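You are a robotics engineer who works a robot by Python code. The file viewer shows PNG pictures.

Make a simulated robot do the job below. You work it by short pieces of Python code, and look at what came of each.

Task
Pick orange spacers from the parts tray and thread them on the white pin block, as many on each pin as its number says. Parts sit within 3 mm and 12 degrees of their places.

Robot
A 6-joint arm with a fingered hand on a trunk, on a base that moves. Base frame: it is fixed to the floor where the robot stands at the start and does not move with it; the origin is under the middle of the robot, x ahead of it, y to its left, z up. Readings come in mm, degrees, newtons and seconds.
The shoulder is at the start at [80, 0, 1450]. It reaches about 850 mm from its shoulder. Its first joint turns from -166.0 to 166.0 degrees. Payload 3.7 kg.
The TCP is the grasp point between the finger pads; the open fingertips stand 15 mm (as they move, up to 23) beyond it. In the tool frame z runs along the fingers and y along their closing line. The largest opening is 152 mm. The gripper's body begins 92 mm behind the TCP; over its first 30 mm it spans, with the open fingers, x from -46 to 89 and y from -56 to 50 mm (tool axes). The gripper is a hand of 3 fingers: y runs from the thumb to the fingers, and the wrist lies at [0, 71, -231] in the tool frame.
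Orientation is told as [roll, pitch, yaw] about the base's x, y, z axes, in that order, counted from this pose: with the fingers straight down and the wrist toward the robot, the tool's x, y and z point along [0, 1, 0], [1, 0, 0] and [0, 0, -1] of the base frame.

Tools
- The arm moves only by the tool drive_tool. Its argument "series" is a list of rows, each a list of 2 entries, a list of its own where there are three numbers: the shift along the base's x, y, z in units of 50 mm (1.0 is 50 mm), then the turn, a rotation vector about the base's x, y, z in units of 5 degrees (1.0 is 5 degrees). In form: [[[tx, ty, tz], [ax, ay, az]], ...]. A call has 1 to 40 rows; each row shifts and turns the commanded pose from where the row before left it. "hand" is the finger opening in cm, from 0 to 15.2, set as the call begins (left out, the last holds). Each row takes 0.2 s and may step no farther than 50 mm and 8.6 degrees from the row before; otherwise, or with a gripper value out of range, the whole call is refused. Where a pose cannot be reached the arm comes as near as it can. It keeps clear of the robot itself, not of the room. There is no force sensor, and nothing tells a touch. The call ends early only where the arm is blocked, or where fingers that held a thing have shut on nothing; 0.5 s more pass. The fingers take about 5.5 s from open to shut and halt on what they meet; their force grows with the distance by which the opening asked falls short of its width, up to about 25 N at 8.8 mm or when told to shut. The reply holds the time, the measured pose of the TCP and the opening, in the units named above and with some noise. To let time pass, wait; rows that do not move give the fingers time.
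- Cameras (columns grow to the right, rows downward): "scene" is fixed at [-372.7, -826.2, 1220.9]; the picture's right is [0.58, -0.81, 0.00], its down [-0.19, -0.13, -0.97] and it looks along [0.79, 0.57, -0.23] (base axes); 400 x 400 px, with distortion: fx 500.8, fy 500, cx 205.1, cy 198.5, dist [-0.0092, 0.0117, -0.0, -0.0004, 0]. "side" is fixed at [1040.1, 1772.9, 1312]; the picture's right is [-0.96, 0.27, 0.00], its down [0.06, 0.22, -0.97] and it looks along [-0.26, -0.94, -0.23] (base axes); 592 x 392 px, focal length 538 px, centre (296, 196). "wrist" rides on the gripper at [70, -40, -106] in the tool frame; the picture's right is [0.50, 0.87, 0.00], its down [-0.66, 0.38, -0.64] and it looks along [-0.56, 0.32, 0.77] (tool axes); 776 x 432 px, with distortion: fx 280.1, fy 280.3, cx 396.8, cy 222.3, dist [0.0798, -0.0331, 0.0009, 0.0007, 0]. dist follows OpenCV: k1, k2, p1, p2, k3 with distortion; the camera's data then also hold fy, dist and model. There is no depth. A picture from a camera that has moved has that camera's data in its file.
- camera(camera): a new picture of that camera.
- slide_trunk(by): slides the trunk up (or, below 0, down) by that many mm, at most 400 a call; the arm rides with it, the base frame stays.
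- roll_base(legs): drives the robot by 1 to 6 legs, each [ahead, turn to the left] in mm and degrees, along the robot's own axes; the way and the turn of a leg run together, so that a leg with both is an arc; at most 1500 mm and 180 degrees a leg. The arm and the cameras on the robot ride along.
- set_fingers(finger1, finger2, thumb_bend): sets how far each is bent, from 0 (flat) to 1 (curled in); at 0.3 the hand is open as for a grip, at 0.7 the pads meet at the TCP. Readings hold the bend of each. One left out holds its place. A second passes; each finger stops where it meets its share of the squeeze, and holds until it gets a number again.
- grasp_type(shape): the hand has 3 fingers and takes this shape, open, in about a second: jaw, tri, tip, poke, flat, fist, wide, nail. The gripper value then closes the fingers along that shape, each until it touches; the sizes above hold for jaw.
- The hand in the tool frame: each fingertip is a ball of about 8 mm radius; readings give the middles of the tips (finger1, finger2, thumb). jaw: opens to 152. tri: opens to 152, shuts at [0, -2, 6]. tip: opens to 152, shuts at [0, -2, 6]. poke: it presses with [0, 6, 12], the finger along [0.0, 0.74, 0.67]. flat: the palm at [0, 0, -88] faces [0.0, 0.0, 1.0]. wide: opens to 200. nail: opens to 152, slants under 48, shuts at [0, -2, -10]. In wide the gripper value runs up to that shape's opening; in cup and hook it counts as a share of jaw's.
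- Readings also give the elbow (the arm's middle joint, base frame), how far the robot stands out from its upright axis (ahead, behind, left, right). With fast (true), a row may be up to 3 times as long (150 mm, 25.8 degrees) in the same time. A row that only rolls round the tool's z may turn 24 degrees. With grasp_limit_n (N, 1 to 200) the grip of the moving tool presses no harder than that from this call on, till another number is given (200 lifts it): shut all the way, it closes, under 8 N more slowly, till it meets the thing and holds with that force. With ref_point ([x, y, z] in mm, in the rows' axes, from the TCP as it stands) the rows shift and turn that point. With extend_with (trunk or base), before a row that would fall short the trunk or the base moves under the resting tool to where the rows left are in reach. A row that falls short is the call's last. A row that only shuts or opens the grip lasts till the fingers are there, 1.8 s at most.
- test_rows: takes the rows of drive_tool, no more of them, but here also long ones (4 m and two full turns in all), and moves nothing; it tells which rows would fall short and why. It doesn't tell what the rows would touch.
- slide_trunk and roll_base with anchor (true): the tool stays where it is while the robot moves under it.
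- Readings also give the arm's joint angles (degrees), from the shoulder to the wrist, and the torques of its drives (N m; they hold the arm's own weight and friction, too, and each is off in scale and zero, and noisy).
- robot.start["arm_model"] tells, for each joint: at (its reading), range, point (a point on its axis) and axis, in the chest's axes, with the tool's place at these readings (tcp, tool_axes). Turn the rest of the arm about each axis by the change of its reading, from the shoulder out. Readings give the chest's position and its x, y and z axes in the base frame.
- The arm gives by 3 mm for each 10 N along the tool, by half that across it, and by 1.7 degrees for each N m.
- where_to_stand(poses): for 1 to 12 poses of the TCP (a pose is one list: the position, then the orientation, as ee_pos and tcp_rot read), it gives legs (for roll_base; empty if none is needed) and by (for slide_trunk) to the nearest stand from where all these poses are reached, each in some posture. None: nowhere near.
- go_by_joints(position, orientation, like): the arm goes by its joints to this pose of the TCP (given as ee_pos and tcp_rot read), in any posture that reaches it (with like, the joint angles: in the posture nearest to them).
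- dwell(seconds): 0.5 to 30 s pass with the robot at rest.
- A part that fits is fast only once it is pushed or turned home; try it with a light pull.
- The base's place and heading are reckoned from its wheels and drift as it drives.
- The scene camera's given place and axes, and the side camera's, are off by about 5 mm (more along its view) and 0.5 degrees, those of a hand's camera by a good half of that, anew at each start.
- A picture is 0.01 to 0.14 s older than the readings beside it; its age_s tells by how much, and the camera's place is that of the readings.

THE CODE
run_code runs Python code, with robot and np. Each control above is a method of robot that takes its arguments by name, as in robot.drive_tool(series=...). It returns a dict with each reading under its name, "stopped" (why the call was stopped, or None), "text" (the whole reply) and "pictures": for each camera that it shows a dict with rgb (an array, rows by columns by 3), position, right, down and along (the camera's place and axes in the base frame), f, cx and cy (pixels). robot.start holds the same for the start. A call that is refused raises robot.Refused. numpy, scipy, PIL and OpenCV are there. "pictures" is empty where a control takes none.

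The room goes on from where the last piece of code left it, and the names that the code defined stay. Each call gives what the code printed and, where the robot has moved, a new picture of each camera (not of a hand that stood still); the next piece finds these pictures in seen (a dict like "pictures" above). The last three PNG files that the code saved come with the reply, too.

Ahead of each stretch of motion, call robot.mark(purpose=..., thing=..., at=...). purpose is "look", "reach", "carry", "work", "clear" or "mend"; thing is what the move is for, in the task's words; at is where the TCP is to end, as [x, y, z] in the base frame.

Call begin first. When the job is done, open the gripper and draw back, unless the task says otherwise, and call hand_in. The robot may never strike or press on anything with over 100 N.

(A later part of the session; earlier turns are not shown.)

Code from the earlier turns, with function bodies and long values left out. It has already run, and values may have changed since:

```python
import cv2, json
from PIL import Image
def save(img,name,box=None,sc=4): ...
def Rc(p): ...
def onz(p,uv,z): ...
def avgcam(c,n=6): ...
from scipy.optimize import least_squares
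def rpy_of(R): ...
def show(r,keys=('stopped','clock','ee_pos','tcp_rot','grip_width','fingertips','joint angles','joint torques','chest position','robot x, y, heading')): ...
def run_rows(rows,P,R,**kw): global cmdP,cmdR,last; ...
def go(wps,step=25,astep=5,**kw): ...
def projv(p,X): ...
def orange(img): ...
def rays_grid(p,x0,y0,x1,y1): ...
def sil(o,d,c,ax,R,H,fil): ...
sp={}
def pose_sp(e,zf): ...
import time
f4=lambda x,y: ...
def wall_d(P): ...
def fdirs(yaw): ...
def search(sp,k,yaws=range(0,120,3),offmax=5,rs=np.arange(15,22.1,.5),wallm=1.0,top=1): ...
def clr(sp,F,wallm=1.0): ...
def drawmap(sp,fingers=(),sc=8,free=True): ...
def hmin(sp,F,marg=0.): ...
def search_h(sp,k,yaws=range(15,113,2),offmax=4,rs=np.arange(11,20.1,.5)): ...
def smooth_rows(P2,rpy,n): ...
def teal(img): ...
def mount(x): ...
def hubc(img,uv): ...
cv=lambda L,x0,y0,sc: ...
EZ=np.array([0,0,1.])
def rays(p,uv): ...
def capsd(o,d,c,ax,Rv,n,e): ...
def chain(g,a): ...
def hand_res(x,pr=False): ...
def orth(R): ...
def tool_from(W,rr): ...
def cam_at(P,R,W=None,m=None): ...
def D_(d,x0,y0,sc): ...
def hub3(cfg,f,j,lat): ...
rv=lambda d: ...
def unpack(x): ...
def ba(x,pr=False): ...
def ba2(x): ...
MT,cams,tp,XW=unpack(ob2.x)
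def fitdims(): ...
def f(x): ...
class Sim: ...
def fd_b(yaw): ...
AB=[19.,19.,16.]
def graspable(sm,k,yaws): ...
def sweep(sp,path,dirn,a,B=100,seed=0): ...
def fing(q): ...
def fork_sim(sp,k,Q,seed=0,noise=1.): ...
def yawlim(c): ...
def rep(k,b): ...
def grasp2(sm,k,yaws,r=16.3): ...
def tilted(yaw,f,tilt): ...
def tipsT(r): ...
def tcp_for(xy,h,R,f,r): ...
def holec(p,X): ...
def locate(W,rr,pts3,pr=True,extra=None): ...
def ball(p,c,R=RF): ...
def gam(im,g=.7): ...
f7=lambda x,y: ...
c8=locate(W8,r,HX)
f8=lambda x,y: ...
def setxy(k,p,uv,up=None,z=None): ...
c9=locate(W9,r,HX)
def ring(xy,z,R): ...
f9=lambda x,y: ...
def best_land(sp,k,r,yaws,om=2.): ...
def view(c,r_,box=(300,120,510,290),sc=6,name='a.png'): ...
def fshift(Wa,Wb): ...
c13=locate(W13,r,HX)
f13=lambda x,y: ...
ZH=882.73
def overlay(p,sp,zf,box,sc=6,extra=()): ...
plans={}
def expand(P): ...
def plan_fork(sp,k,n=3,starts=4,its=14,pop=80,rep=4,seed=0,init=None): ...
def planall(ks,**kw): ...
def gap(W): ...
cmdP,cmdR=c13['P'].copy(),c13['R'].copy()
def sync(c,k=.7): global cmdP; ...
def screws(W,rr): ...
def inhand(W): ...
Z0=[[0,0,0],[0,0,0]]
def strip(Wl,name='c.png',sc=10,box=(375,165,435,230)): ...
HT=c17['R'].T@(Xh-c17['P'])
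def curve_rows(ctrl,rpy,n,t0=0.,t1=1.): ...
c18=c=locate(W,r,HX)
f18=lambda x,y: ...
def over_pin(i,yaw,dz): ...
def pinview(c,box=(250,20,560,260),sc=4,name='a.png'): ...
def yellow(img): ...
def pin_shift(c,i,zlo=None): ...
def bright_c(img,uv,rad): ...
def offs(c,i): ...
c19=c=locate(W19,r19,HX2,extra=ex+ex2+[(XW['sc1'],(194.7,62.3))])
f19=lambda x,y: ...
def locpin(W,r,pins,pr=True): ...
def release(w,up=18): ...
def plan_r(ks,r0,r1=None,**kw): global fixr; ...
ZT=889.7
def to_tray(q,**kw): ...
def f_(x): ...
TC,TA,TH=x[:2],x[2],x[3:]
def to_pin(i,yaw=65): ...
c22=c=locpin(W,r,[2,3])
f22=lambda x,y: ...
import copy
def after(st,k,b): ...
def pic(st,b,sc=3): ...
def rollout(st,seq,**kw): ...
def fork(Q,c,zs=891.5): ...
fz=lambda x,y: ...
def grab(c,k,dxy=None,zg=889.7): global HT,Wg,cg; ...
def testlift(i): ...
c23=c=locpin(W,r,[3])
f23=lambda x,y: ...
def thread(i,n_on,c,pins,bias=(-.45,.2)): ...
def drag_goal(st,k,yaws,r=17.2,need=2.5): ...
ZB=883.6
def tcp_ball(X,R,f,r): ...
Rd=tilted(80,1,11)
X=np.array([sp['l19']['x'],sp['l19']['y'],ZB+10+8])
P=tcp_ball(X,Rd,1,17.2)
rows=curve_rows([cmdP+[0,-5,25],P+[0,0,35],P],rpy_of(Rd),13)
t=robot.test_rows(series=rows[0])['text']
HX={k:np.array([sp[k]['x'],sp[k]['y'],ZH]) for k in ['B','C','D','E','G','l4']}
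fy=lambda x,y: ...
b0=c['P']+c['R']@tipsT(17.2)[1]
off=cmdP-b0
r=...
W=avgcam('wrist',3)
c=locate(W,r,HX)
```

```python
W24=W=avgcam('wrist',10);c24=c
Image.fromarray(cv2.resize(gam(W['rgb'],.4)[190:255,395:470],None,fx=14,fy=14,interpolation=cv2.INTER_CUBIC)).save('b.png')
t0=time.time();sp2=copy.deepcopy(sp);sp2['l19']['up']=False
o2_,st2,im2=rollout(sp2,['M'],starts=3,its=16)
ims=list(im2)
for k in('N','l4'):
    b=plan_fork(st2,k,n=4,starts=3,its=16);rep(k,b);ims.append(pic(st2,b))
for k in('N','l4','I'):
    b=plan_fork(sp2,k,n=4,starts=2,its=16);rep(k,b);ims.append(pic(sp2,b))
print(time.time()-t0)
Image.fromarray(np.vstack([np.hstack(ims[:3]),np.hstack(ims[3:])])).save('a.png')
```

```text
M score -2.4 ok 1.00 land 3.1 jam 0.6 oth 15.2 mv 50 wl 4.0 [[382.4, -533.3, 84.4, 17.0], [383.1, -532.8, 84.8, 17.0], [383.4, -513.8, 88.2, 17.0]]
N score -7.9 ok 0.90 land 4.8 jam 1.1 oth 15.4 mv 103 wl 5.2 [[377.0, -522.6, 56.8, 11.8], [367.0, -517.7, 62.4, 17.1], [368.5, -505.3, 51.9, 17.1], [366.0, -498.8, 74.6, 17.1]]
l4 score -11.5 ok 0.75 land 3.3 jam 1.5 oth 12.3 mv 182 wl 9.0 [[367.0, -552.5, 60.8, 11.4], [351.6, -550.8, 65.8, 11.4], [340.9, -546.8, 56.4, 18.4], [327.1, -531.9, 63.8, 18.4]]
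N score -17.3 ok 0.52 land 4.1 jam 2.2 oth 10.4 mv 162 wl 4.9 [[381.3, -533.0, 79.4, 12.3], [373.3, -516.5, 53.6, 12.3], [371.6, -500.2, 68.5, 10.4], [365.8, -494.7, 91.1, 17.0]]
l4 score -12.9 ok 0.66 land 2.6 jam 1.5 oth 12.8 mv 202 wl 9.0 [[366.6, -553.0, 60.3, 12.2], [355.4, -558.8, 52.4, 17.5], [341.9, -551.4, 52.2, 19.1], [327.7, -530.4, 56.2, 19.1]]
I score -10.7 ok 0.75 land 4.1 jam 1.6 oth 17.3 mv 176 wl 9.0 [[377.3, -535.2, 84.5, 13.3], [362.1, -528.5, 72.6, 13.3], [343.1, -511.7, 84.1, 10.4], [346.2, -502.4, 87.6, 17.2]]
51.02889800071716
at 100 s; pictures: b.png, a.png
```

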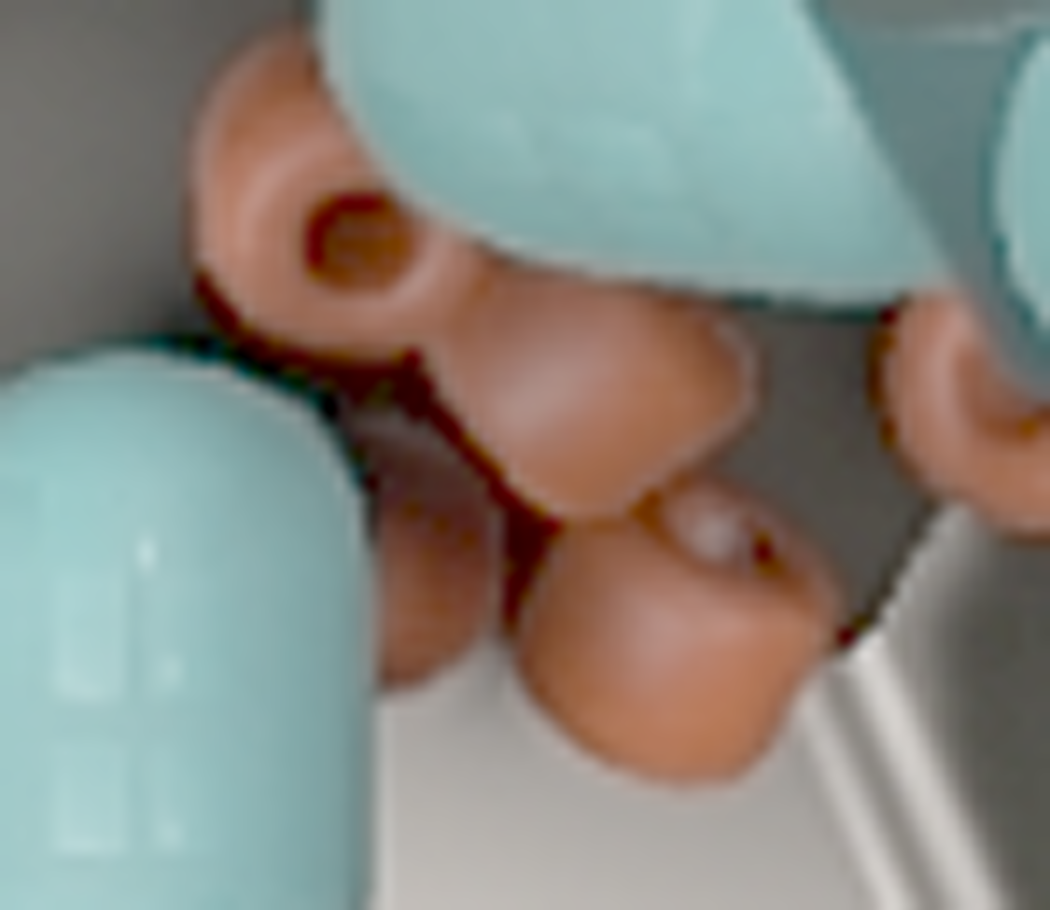

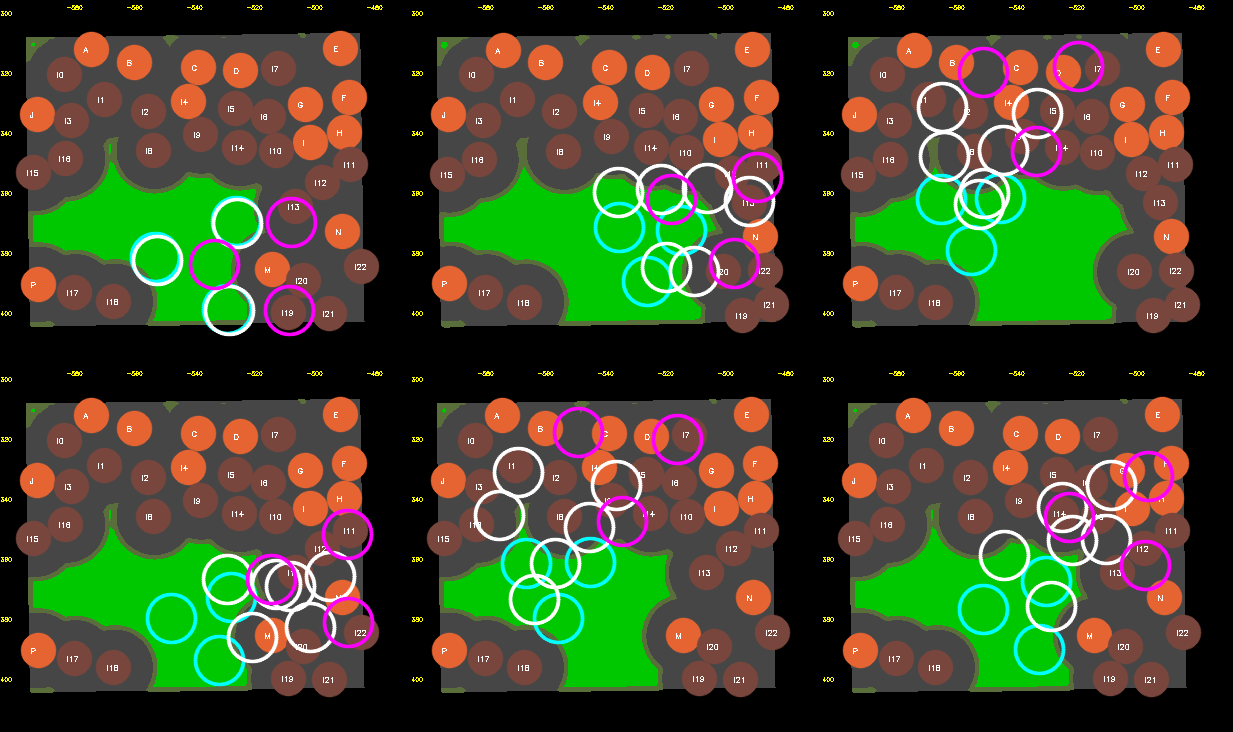

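```python
def edge_pts(c,a,b,z,n=25,hw=4):
    g=c['rgb'].astype(np.float32)[...,1];bad=cv2.dilate(((orange(c['rgb'])>.3)|(teal(c['rgb'])>.8)).astype(np.uint8),np.ones((9,9)));out=[]
    from scipy.ndimage import map_coordinates as mc
    for t in np.linspace(.08,.92,n):
        X=np.r_[a+(b-a)*t,z];Y=(X-c['position'])@Rc(c)
        if np.hypot(*Y[:2])>1.35*Y[2]: continue
        u=projv(c,X)[0];d=projv(c,X+np.r_[(b-a)*.01,0])[0]-u;nn=np.array([-d[1],d[0]])/np.linalg.norm(d)
        if not(8<u[0]<768 and 8<u[1]<424) or bad[int(u[1]),int(u[0])]: continue
        ss=np.linspace(-hw,hw,41);v=mc(g,[u[1]+ss*nn[1],u[0]+ss*nn[0]],order=1);gr=np.abs(np.gradient(v))
        if abs(v[:5].mean()-v[-5:].mean())<12: continue
        w=np.maximum(gr-.4*gr.max(),0);out.append(u+nn*(w@ss)/w.sum())
    return np.array(out).reshape(-1,2)
ax_=np.array([[np.cos(TA),np.sin(TA)],[-np.sin(TA),np.cos(TA)]]);cor=[TC+np.array(sg)*TH@ax_ for sg in((-1,-1),(1,-1),(1,1),(-1,1))]
data=[]
for cc in(cams['W4'],c8,c9,c13,c18,c19,c22,c23,c24):
    for e in range(4):
        if e==2 and cc['position'][1]>-450: continue
        uv=edge_pts(cc,cor[e],cor[(e+1)%4],874.5)
        if len(uv): data.append((e,cc['position'],rays(cc,uv)))
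def f_(x):
    out=[]
    for e,o_,d in data:
        q=(o_+d*((x[5]-o_[2])/d[:,2])[:,None])[:,:2]-x[:2];u=q@[np.cos(x[2]),np.sin(x[2])];v=q@[-np.sin(x[2]),np.cos(x[2])]
        out.append([v+x[4],u-x[3],v-x[4],u+x[3]][e])
    return np.concatenate(out)
o_=least_squares(f_,np.r_[TC,TA,TH,874.5],loss='soft_l1',f_scale=.3);print(o_.x,np.median(abs(o_.fun)),len(o_.fun));XT=o_.x
for cc in(c19,c22,c23):
  for k in 'BE':
    M=orange(cc['rgb']);o3_=cc['position'];C=np.array([sp[k]['x'],sp[k]['y'],879]);u,vv=projv(cc,C)[0];x0,y0,x1,y1=max(0,int(u)-26),int(vv)-22,int(u)+26,int(vv)+22
    d=rays_grid(cc,x0,y0,x1,y1);m=np.abs(sil(o3_,d,C,EZ,5.95,10,1.95))<1.2
    for j,e in sp.items():
        if j!=k: m&=sil(o3_,d,np.array([e['x'],e['y'],879.5]),EZ,6.5,13,6)>1
    mm=M[y0:y1,x0:x1].ravel()[m];print(k,m.sum(),least_squares(lambda x:1/(1+np.exp(sil(o3_,d[m],np.r_[C[:2],x[0]],EZ,5.95,10,1.95)/.25))-mm,[879.]).x)
```

```text
[ 355.18 -537.5     0.01   48.47   56.32  873.21] 0.10268966995972661 252
B 330 [879.99]
E 613 [878.89]
B 239 [879.82]
E 333 [878.91]
B 235 [879.72]
E 341 [878.88]
at 100 s; pictures: none, as the robot has not moved
```

```python
TC,TA,TH=XT[:2],XT[2],XT[3:5]-.3
setxy('M',c24,cv([(360,240)],395,190,14)[0]);sp['l19']['up']=False;print(sp['M'])
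plan_r('M',17.3,17.3,init=[o2_[0][1][1],[[380,-534,75,17.2],[382,-524,80,17.2],[383.5,-513,80,17.2]]],its=16,pop=100)
Q=plans['M'][1]
cmdP=cmdP+.7*(c24['P']-cmdP);cmdR=orth(cmdR+c24['R'])
robot.mark(purpose='reach',thing='orange spacer',at=[Q[-1,0],Q[-1,1],ZT])
r=run_rows(*curve_rows([cmdP+[0,-3,6],[Q[0,0],Q[0,1],ZT+15]],[0,0,Q[0,2]],6));show(r)
W=avgcam('wrist',3);c=locate(W,r,HX);view(c,17.2,(300,100,530,280),6,'b.png')
```

```text
{'x': np.float64(385.56389325552914), 'y': np.float64(-511.39398620623103), 'up': True, 'th': 0}
M score -2.3 ok 1.00 land 3.2 jam 0.6 oth 14.8 mv 49 wl 3.5 [[382.9, -533.2, 86.7, 17.3], [383.5, -530.4, 86.1, 17.3], [384.1, -514.0, 86.7, 17.3]]
stopped None
clock 101.0
ee_pos [383.2, -533.7, 904.4]
tcp_rot [-0.2, 0.1, 86.5]
grip_width 17.4
fingertips [[15.9, 8.5, 6.3], [-15.0, 9.1, 5.9], [-0.2, -17.3, 6.5]]
joint angles [-7.1, 35.6, 0.0, 65.0, -26.2, -69.9, -137.3]
joint torques [0.03, 13.32, 0.57, 4.73, -0.29, 0.44, 0.02]
chest position [52.9, -0.7, 1379.3]
robot x, y, heading [55.5, 1.2, -60.2]
read [ 382.65 -533.69  904.23] vision [ 383.01 -533.86  904.83] [-0.16  0.1  86.55] cmd [ 382.94 -533.16  904.7 ] [ 0.    0.   86.75] {'B': 0.2, 'C': 0.1, 'D': 0.7, 'E': 0.2, 'G': 0.2, 'l4': 0.4, 'J': 0.2}
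tips [[368.7, -524.4], [398.4, -526.2], [382.0, -551.0]] [15.72 15.81 15.81]
at 101 s; pictures: scene, wrist, side, a.png, b.png
```

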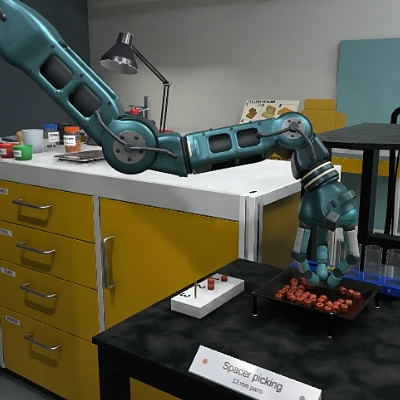

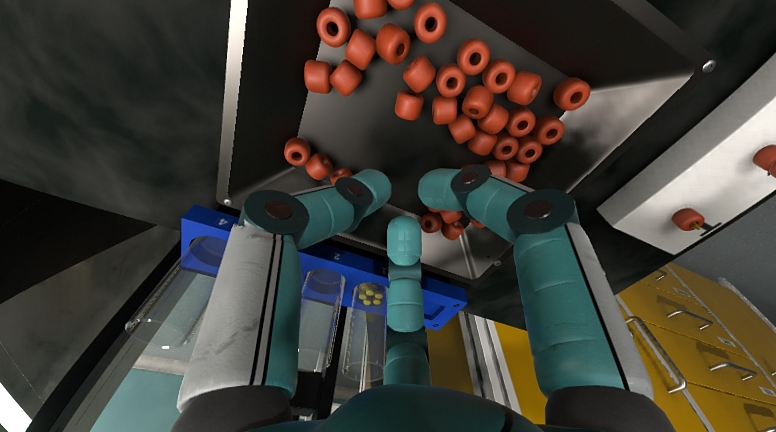

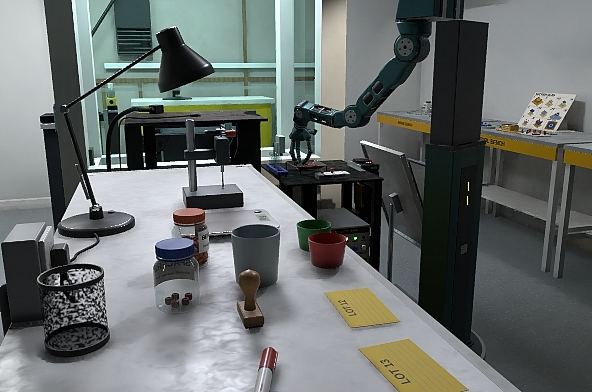

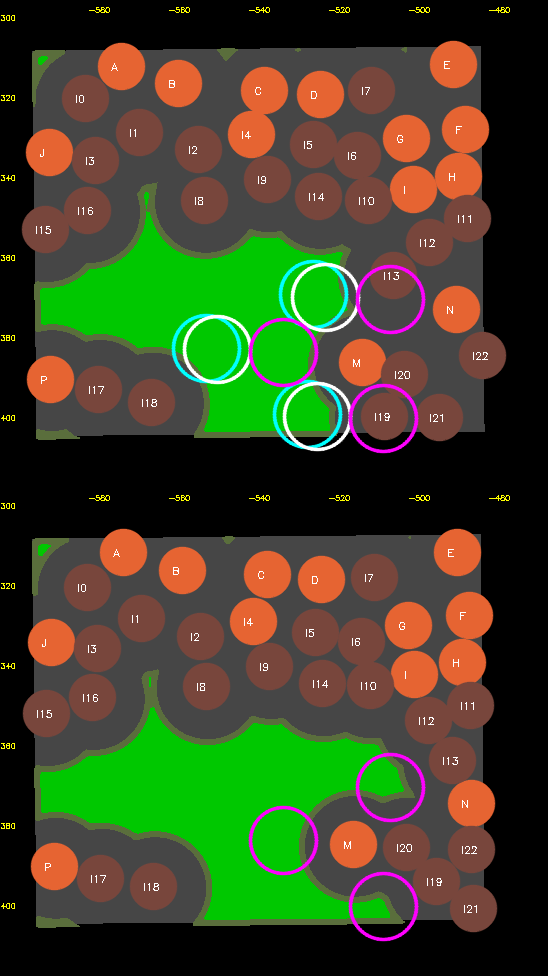

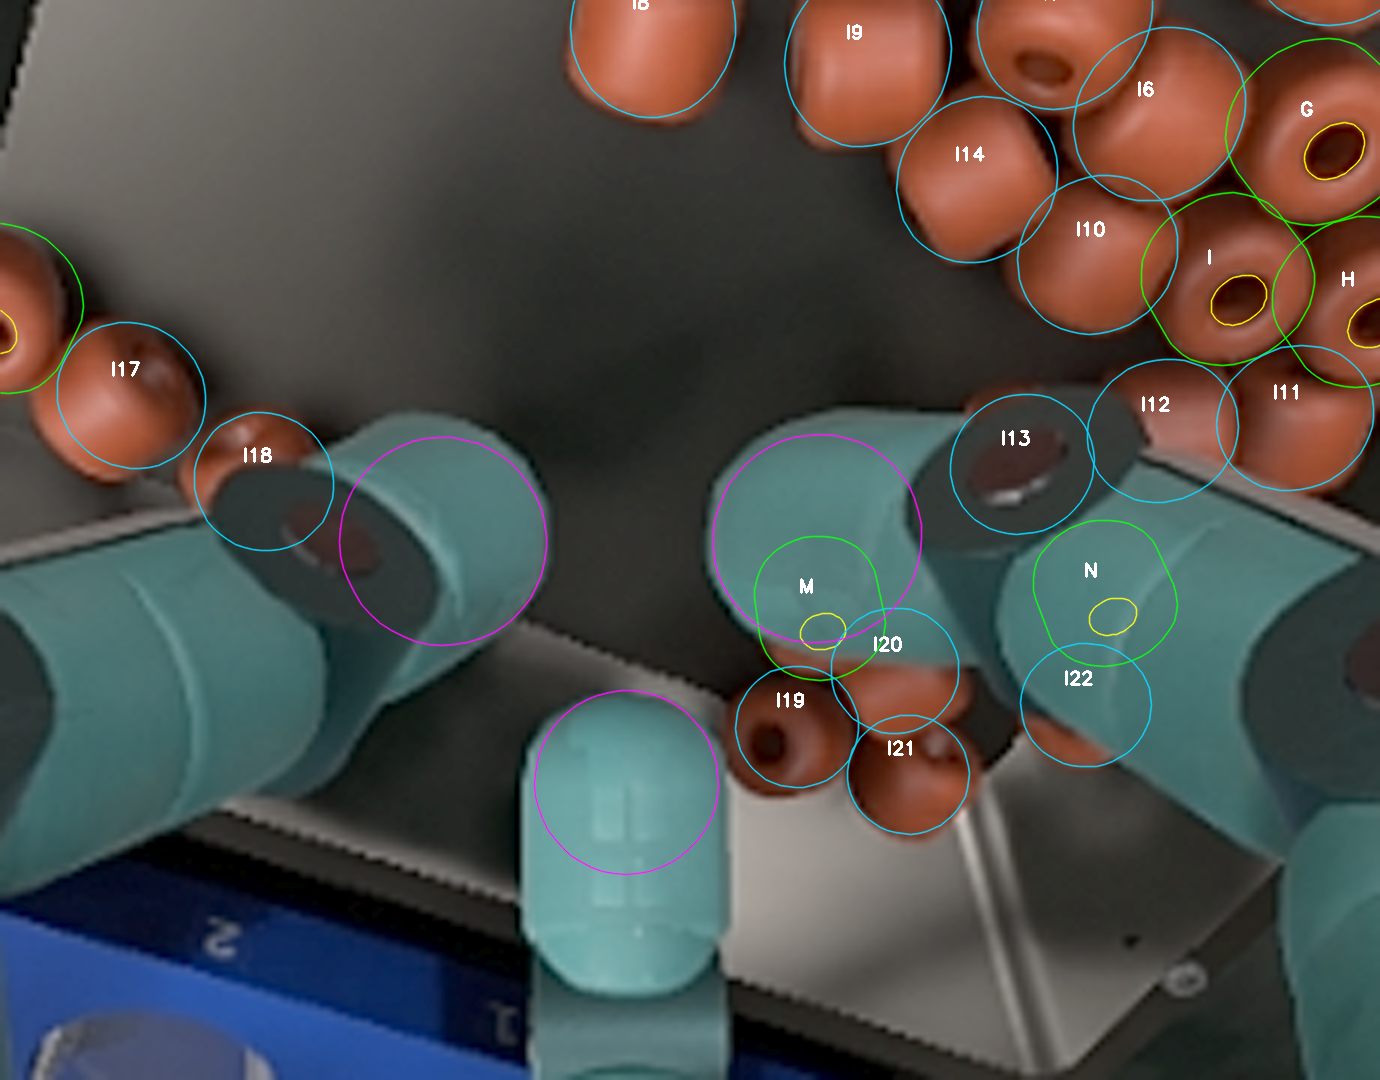

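```python
Q=np.array([Q[0],Q[2]]);Q[0,1]=-532
r=fork(Q,c,891.3)
W=avgcam('wrist',3);c=locate(W,r,HX);print(inhand(W));view(c,17.2,(310,110,540,280),6)
save(gam(avgcam('scene',4)['rgb']),'b.png',(260,245,400,325),10)
```

```text
stopped None
clock 103.7
ee_pos [384.0, -512.9, 890.7]
tcp_rot [-0.2, 0.2, 86.5]
grip_width 17.4
fingertips [[15.9, 8.5, 6.3], [-15.0, 9.1, 5.9], [-0.2, -17.3, 6.5]]
joint angles [-8.8, 32.3, 0.0, 68.0, -27.1, -70.3, -135.6]
joint torques [-0.23, 12.79, 0.09, 4.98, -0.41, 0.3, 0.08]
chest position [53.0, -0.7, 1379.3]
robot x, y, heading [55.5, 1.2, -60.2]
read [ 383.85 -513.42  890.29] vision [ 384.75 -513.8   890.5 ] [-0.15  0.14 86.53] cmd [ 384.11 -513.98  890.8 ] [ 0.    0.   86.72] {'C': 0.2, 'D': 0.9, 'E': 0.0, 'G': 0.1, 'l4': 0.1}
(array([407.29, 204.71]), array([0.82, 1.24, 5.58]))
tips [[370.4, -504.3], [400.2, -506.1], [383.7, -531.0]] [1.39 1.47 1.5 ]
at 104 s; pictures: scene, wrist, side, a.png, b.png
```

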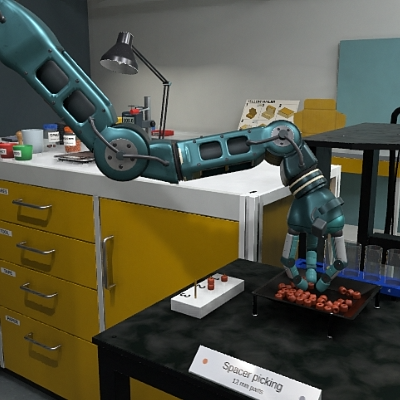

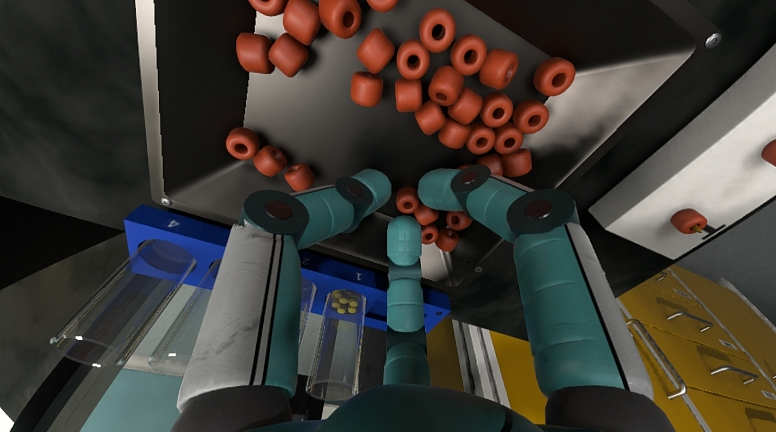

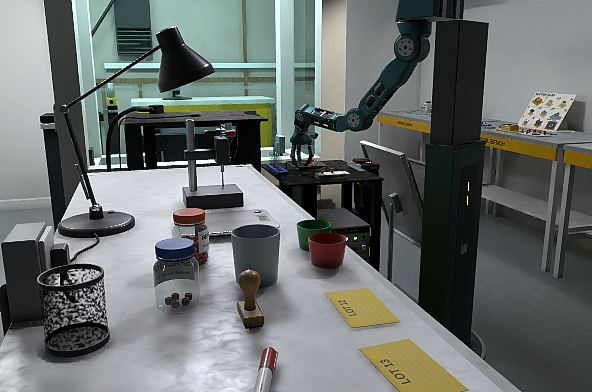

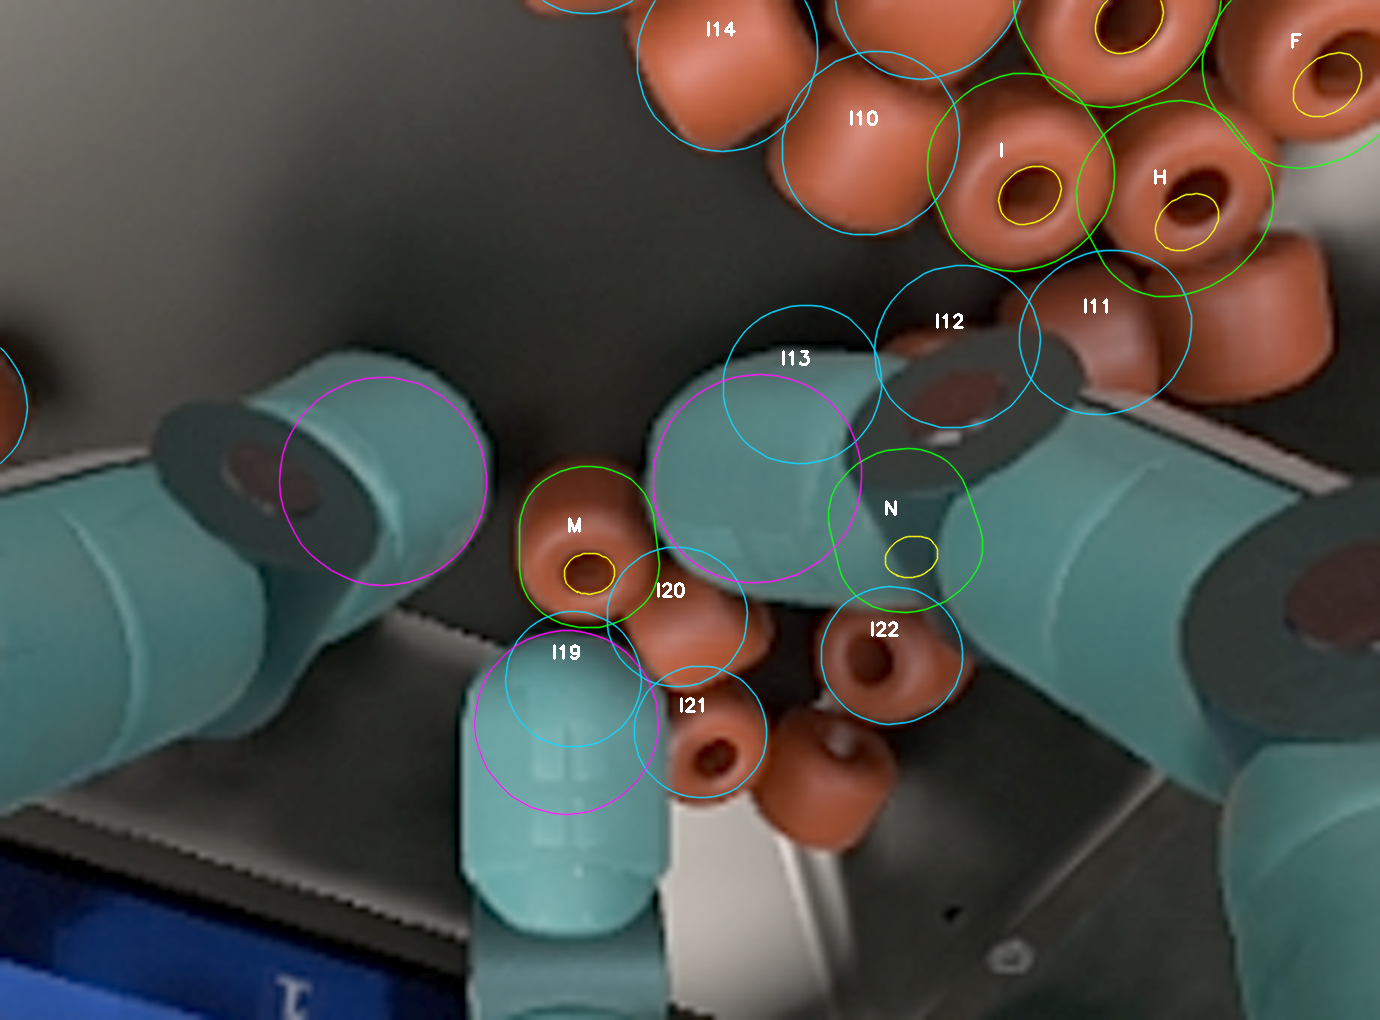

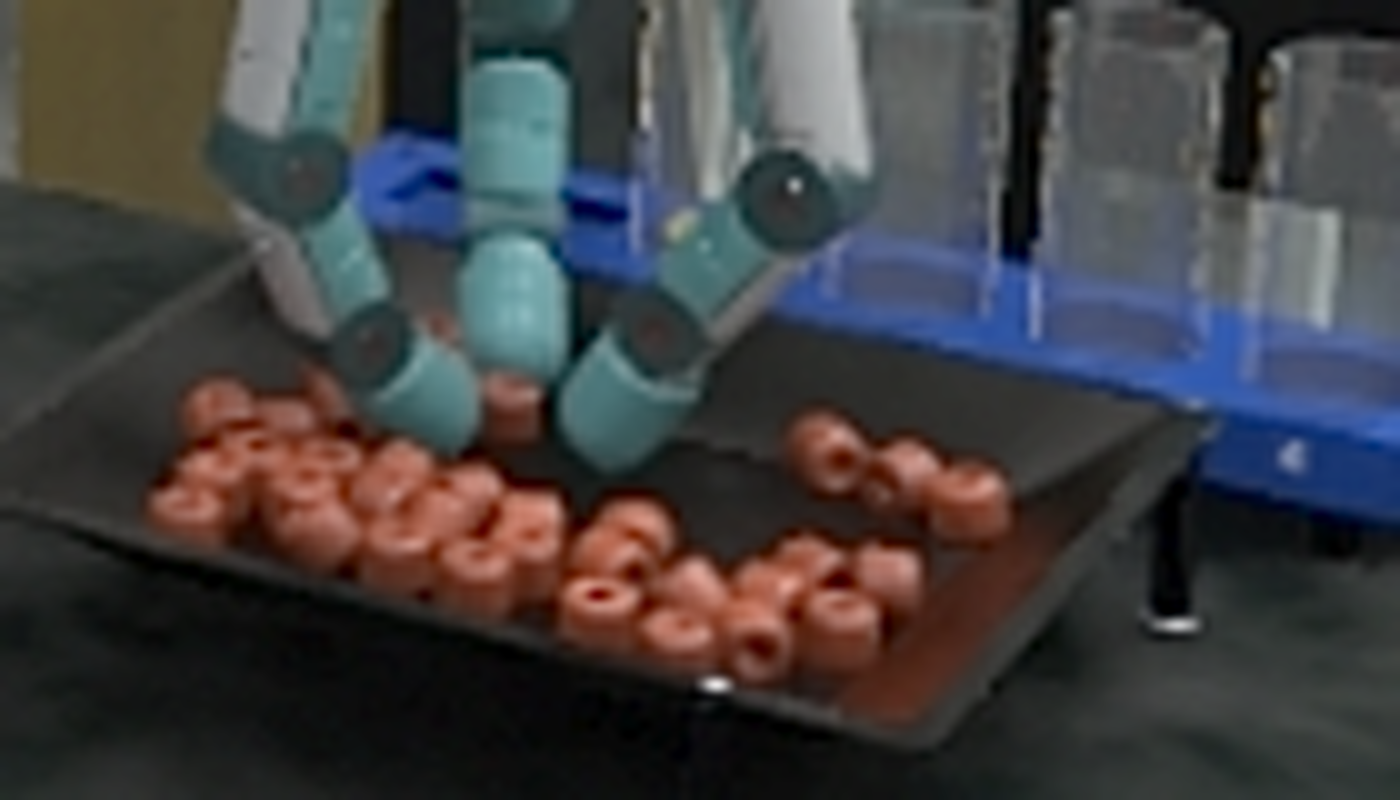

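```python
setxy('M',c,inhand(W)[0]);setxy('l20',c,fz(698,628),z=879.6);setxy('l19',c,fz(715,760),up=True);setxy('l21',c,fz(828,778),z=884);setxy('H',c,fz(1197,197));setxy('F',c,fz(1345,62));setxy('l11',c,fz(1245,322),z=883);setxy('l12',c,fz(1085,338),z=880)
print({k:(round(sp[k]['x'],1),round(sp[k]['y'],1)) for k in('M','l20','l19','l21','l11','l12')})
sync(c,1)
r=go([([385.2,-513.0,890.3],[0,0,80])],astep=3.5)
r=run_rows([Z0],cmdP,cmdR,hand=1.3);show(r,('clock','grip_width','fingertips'))
Wa=avgcam('wrist',2);print(gap(Wa))
r=go([([383.2,-522,890.3],None)],step=2.5);show(r)
W=avgcam('wrist',3);c=locate(W,r,HX);print(inhand(W),gap(W));strip([Wa,W],box=(370,165,450,240),sc=8)
```

```text
{'M': (np.float64(385.4), np.float64(-511.7)), 'l20': (np.float64(388.7), np.float64(-498.7)), 'l19': (np.float64(399.5), np.float64(-490.9)), 'l21': (np.float64(395.9), np.float64(-481.1)), 'l11': (np.float64(343.3), np.float64(-478.4)), 'l12': (np.float64(350.4), np.float64(-486.5))}
clock 106.2
grip_width 13.0
fingertips [[13.9, 8.4, 6.4], [-13.2, 7.6, 5.9], [-0.7, -14.2, 5.6]]
19.25
stopped None
clock 107.6
ee_pos [383.5, -521.3, 889.4]
tcp_rot [-0.3, 0.0, 79.8]
grip_width 12.8
fingertips [[13.9, 8.4, 6.4], [-13.2, 7.6, 5.9], [-0.7, -14.2, 5.6]]
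joint angles [-8.6, 34.6, 0.0, 63.6, -30.3, -71.6, -128.7]
joint torques [-0.18, 13.39, 0.09, 4.69, -0.49, 0.3, 0.06]
chest position [52.9, -0.6, 1379.3]
robot x, y, heading [55.5, 1.2, -60.2]
read [ 382.9  -521.43  889.66] vision [ 382.63 -522.08  890.19] [-0.27  0.1  79.92] cmd [ 383.2 -522.   890.3] [ 0.  0. 80.] {'C': 0.1, 'D': 0.8, 'E': 0.1, 'G': 0.1, 'l4': 0.1, 'J': 0.1}
(array([406.93, 205.72]), array([0.71, 1.07, 4.76])) 18.75
at 108 s; pictures: scene, wrist, side, c.png
```

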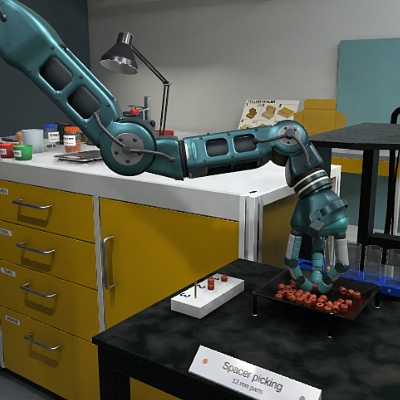

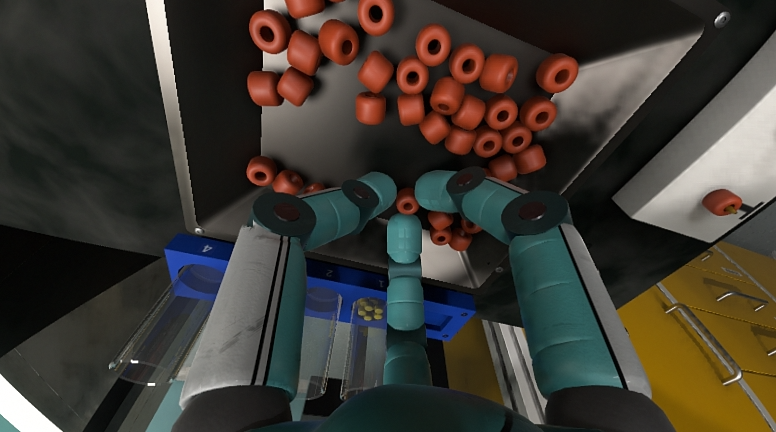

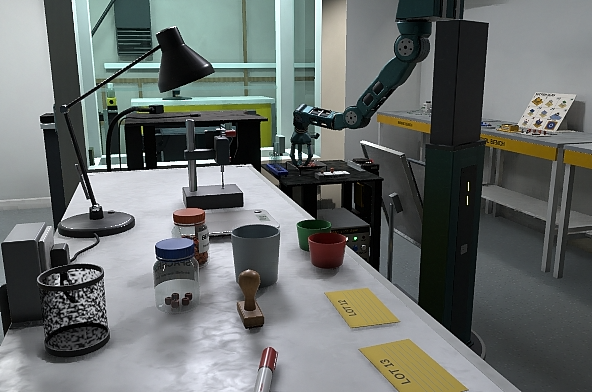

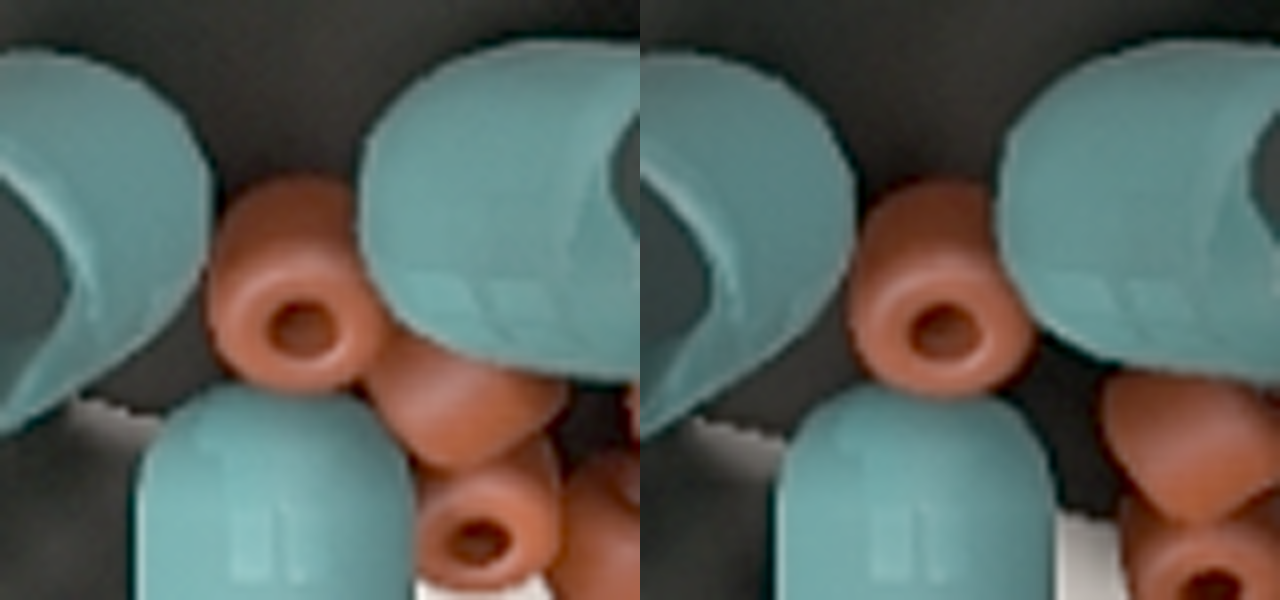

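```python
def close_here(d):
    global HT,Wg,cg
    d=np.array(d,float);r=run_rows([[(d/50).tolist(),[0,0,0]],Z0,Z0],cmdP+d,cmdR,hand=0,grasp_limit_n=1);show(r,('stopped','clock','grip_width','fingertips','joint torques'))
    Wg=avgcam('wrist',2);cg=locate(Wg,r,HX);uv=inhand(Wg)[0];HT=cg['R'].T@(onz(cg,uv,ZH)-cg['P']);print(uv,'HT',HT,'gap',gap(Wg));return r
r=close_here([.3,.7,-.8])
if 10.5<gap(Wg)<16: r,W,d=testlift(3)
else: strip([Wg])
```

```text
stopped None
clock 108.5
grip_width 8.0
fingertips [[11.5, 6.0, 6.2], [-11.8, 7.0, 5.7], [-0.2, -10.7, 5.7]]
joint torques [-0.06, 11.98, 0.24, 3.75, -0.26, 0.22, 0.05]
read [ 383.21 -520.41  890.25] vision [ 383.34 -520.81  890.38] [-0.34  0.14 79.92] cmd [ 383.5 -521.3  889.5] [ 0.  0. 80.] {'C': 0.0, 'D': 0.9, 'E': 0.1, 'G': 0.2, 'l4': 0.1, 'J': 0.1}
[406.42 205.54] HT [-1.12  1.97  7.65] gap 11.25
shift px 0.16372068925026526 11.75 8.5
at 109 s; pictures: scene, wrist, side, c.png
```

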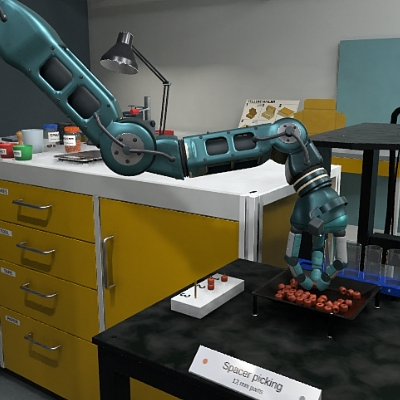

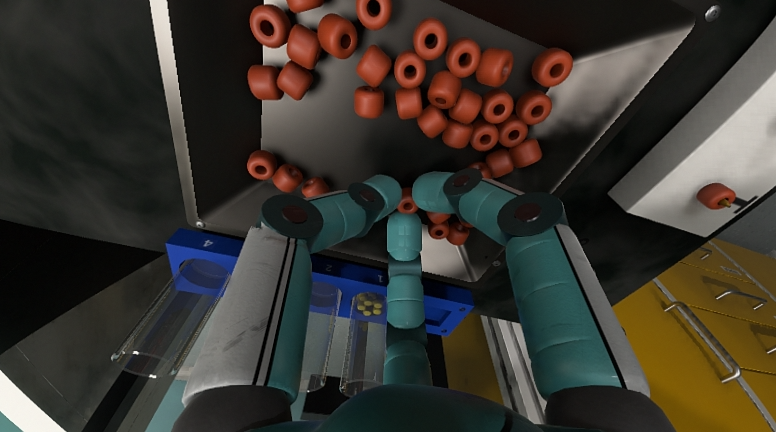

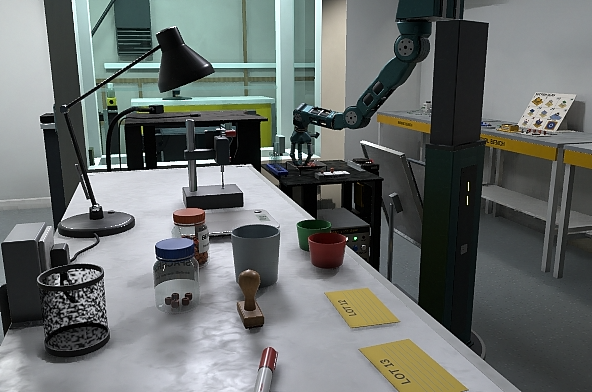

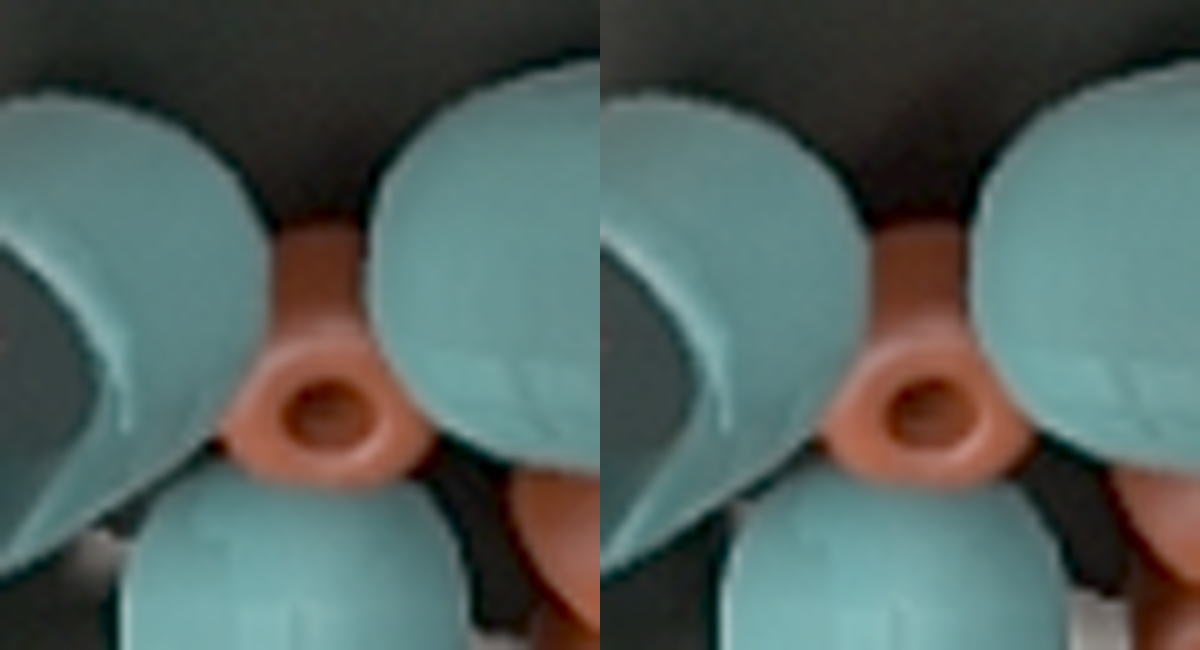

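```python
del sp['M']
ZBK=871.2
def blk_edges(c):
    g=c['rgb'].astype(np.float32)[...,1];from scipy.ndimage import map_coordinates as mc
    f=c['rgb'].astype(float);bad=cv2.dilate(((f[...,1]-f[...,0]>12)|(orange(c['rgb'])>.4)).astype(np.uint8),np.ones((13,13)));out=[]
    for e,(a,b) in enumerate((('cA','cB'),('cC','cD'),('cD','cA'))):
        a,b=XW[a][:2],XW[b][:2]
        for t in np.linspace(.05,.95,30 if e<2 else 14):
            X=np.r_[a+(b-a)*t,ZBK];Y=(X-c['position'])@Rc(c)
            if np.hypot(*Y[:2])>1.2*Y[2]: continue
            u=projv(c,X)[0];d=projv(c,X+np.r_[(b-a)*.01,0])[0]-u;nn=np.array([-d[1],d[0]])/np.linalg.norm(d)
            if not(8<u[0]<768 and 8<u[1]<424) or bad[int(u[1]),int(u[0])]: continue
            ss=np.linspace(-5,5,51);v=mc(g,[u[1]+ss*nn[1],u[0]+ss*nn[0]],order=1);gr=np.abs(np.gradient(v))
            if abs(v[:5].mean()-v[-5:].mean())<60 or max(v[:5].mean(),v[-5:].mean())<150: continue
            w=np.maximum(gr-.5*gr.max(),0);out.append((e,u+nn*(w@ss)/w.sum()))
    return np.array([o[0] for o in out]),np.array([o[1] for o in out])
def onzv(c,uv,z): d=rays(c,uv);return c['position']+d*((z-c['position'][2])/d[:,2])[:,None]
EE=[blk_edges(cc) for cc in(c19,c22,c23)];LN=[]
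for e in range(3):
    Pp=np.concatenate([onzv(cc,uv[ee==e],ZBK)[:,:2] for cc,(ee,uv) in zip((c19,c22,c23),EE) if (ee==e).any()])
    for it in range(3):
        m=Pp.mean(0);nn=np.linalg.svd(Pp-m)[2][1];rs_=(Pp-m)@nn;Pp=Pp[abs(rs_)<max(.3,2.5*rs_.std())]
    LN.append(np.r_[nn,nn@m]);print(e,len(Pp),rs_.std(),nn*100,m)
LN=np.array(LN)
def locblk(W,rr,pins=(),extra=()):
    P0,R0_,_,_=tool_from(W,rr);c=locpin(W,rr,pins,False);ee,uv=blk_edges(c);ps=[p[:2] for p in[pin_shift(c,i) for i in pins] if p]+list(extra)
    def f(x):
        cc=cam_at(c['P']+x[:3],rv(x[3:])@c['R']);e=((onzv(cc,uv,ZBK)[:,:2]*LN[ee,:2]).sum(1)-LN[ee,2])/.3
        return np.r_[x[:3]/.6,x[3:]/.1,e,np.ravel([(projv(cc,X)[0]-u)/.3 for X,u in ps])]
    o=least_squares(f,np.zeros(6),loss='soft_l1');x=o.x;P,R=c['P']+x[:3],rv(x[3:])@c['R'];cc=cam_at(P,R,W);cc['P'],cc['R']=P,R
    print('read',P0,'holes',c['P'],'edges',P,rpy_of(R),'cmd',cmdP,np.bincount(ee),np.median(abs(o.fun[6:]))*.3);return cc
r=to_pin(3,85);show(r)
W25=W=avgcam('wrist',4);print(inhand(W),gap(W));c25=c=locblk(W,r,[3]);print(offs(c,3));pinview(c,(300,70,510,260),5,name='b.png');strip([Wg,W],box=(375,145,435,230))
```

```text
0 40 0.11420224924259557 [-1.12 99.99] [ 274.13 -337.73]
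1 52 0.09603059988595423 [ -0.92 100.  ] [ 273.11 -397.03]
2 26 0.20333535505619502 [99.97  2.25] [ 217.83 -368.84]
stopped None
clock 113.1
ee_pos [241.2, -371.2, 931.4]
tcp_rot [0.0, 0.0, 84.8]
grip_width 8.1
fingertips [[12.2, 6.3, 6.9], [-11.8, 7.0, 5.7], [-0.2, -10.7, 5.7]]
joint angles [-4.1, 1.7, 0.0, 123.7, -23.8, -92.1, -149.1]
joint torques [-0.18, 5.6, -0.12, 4.04, -0.29, 0.5, 0.06]
chest position [52.9, -0.7, 1379.3]
robot x, y, heading [55.5, 1.2, -60.2]
(array([406.62, 204.84]), array([0.63, 0.96, 5.52])) 12.25
read [ 241.01 -371.09  930.99] holes [ 241.01 -372.29  930.75] edges [ 241.39 -370.92  928.51] [-0.05  0.02 84.94] cmd [ 242.11 -372.25  931.4 ] [ 3 11 14] 0.18460280022283374
(array([ 0.78, -1.36]), np.float64(7.961747170069202))
at 113 s; pictures: scene, wrist, side, b.png, c.png
```

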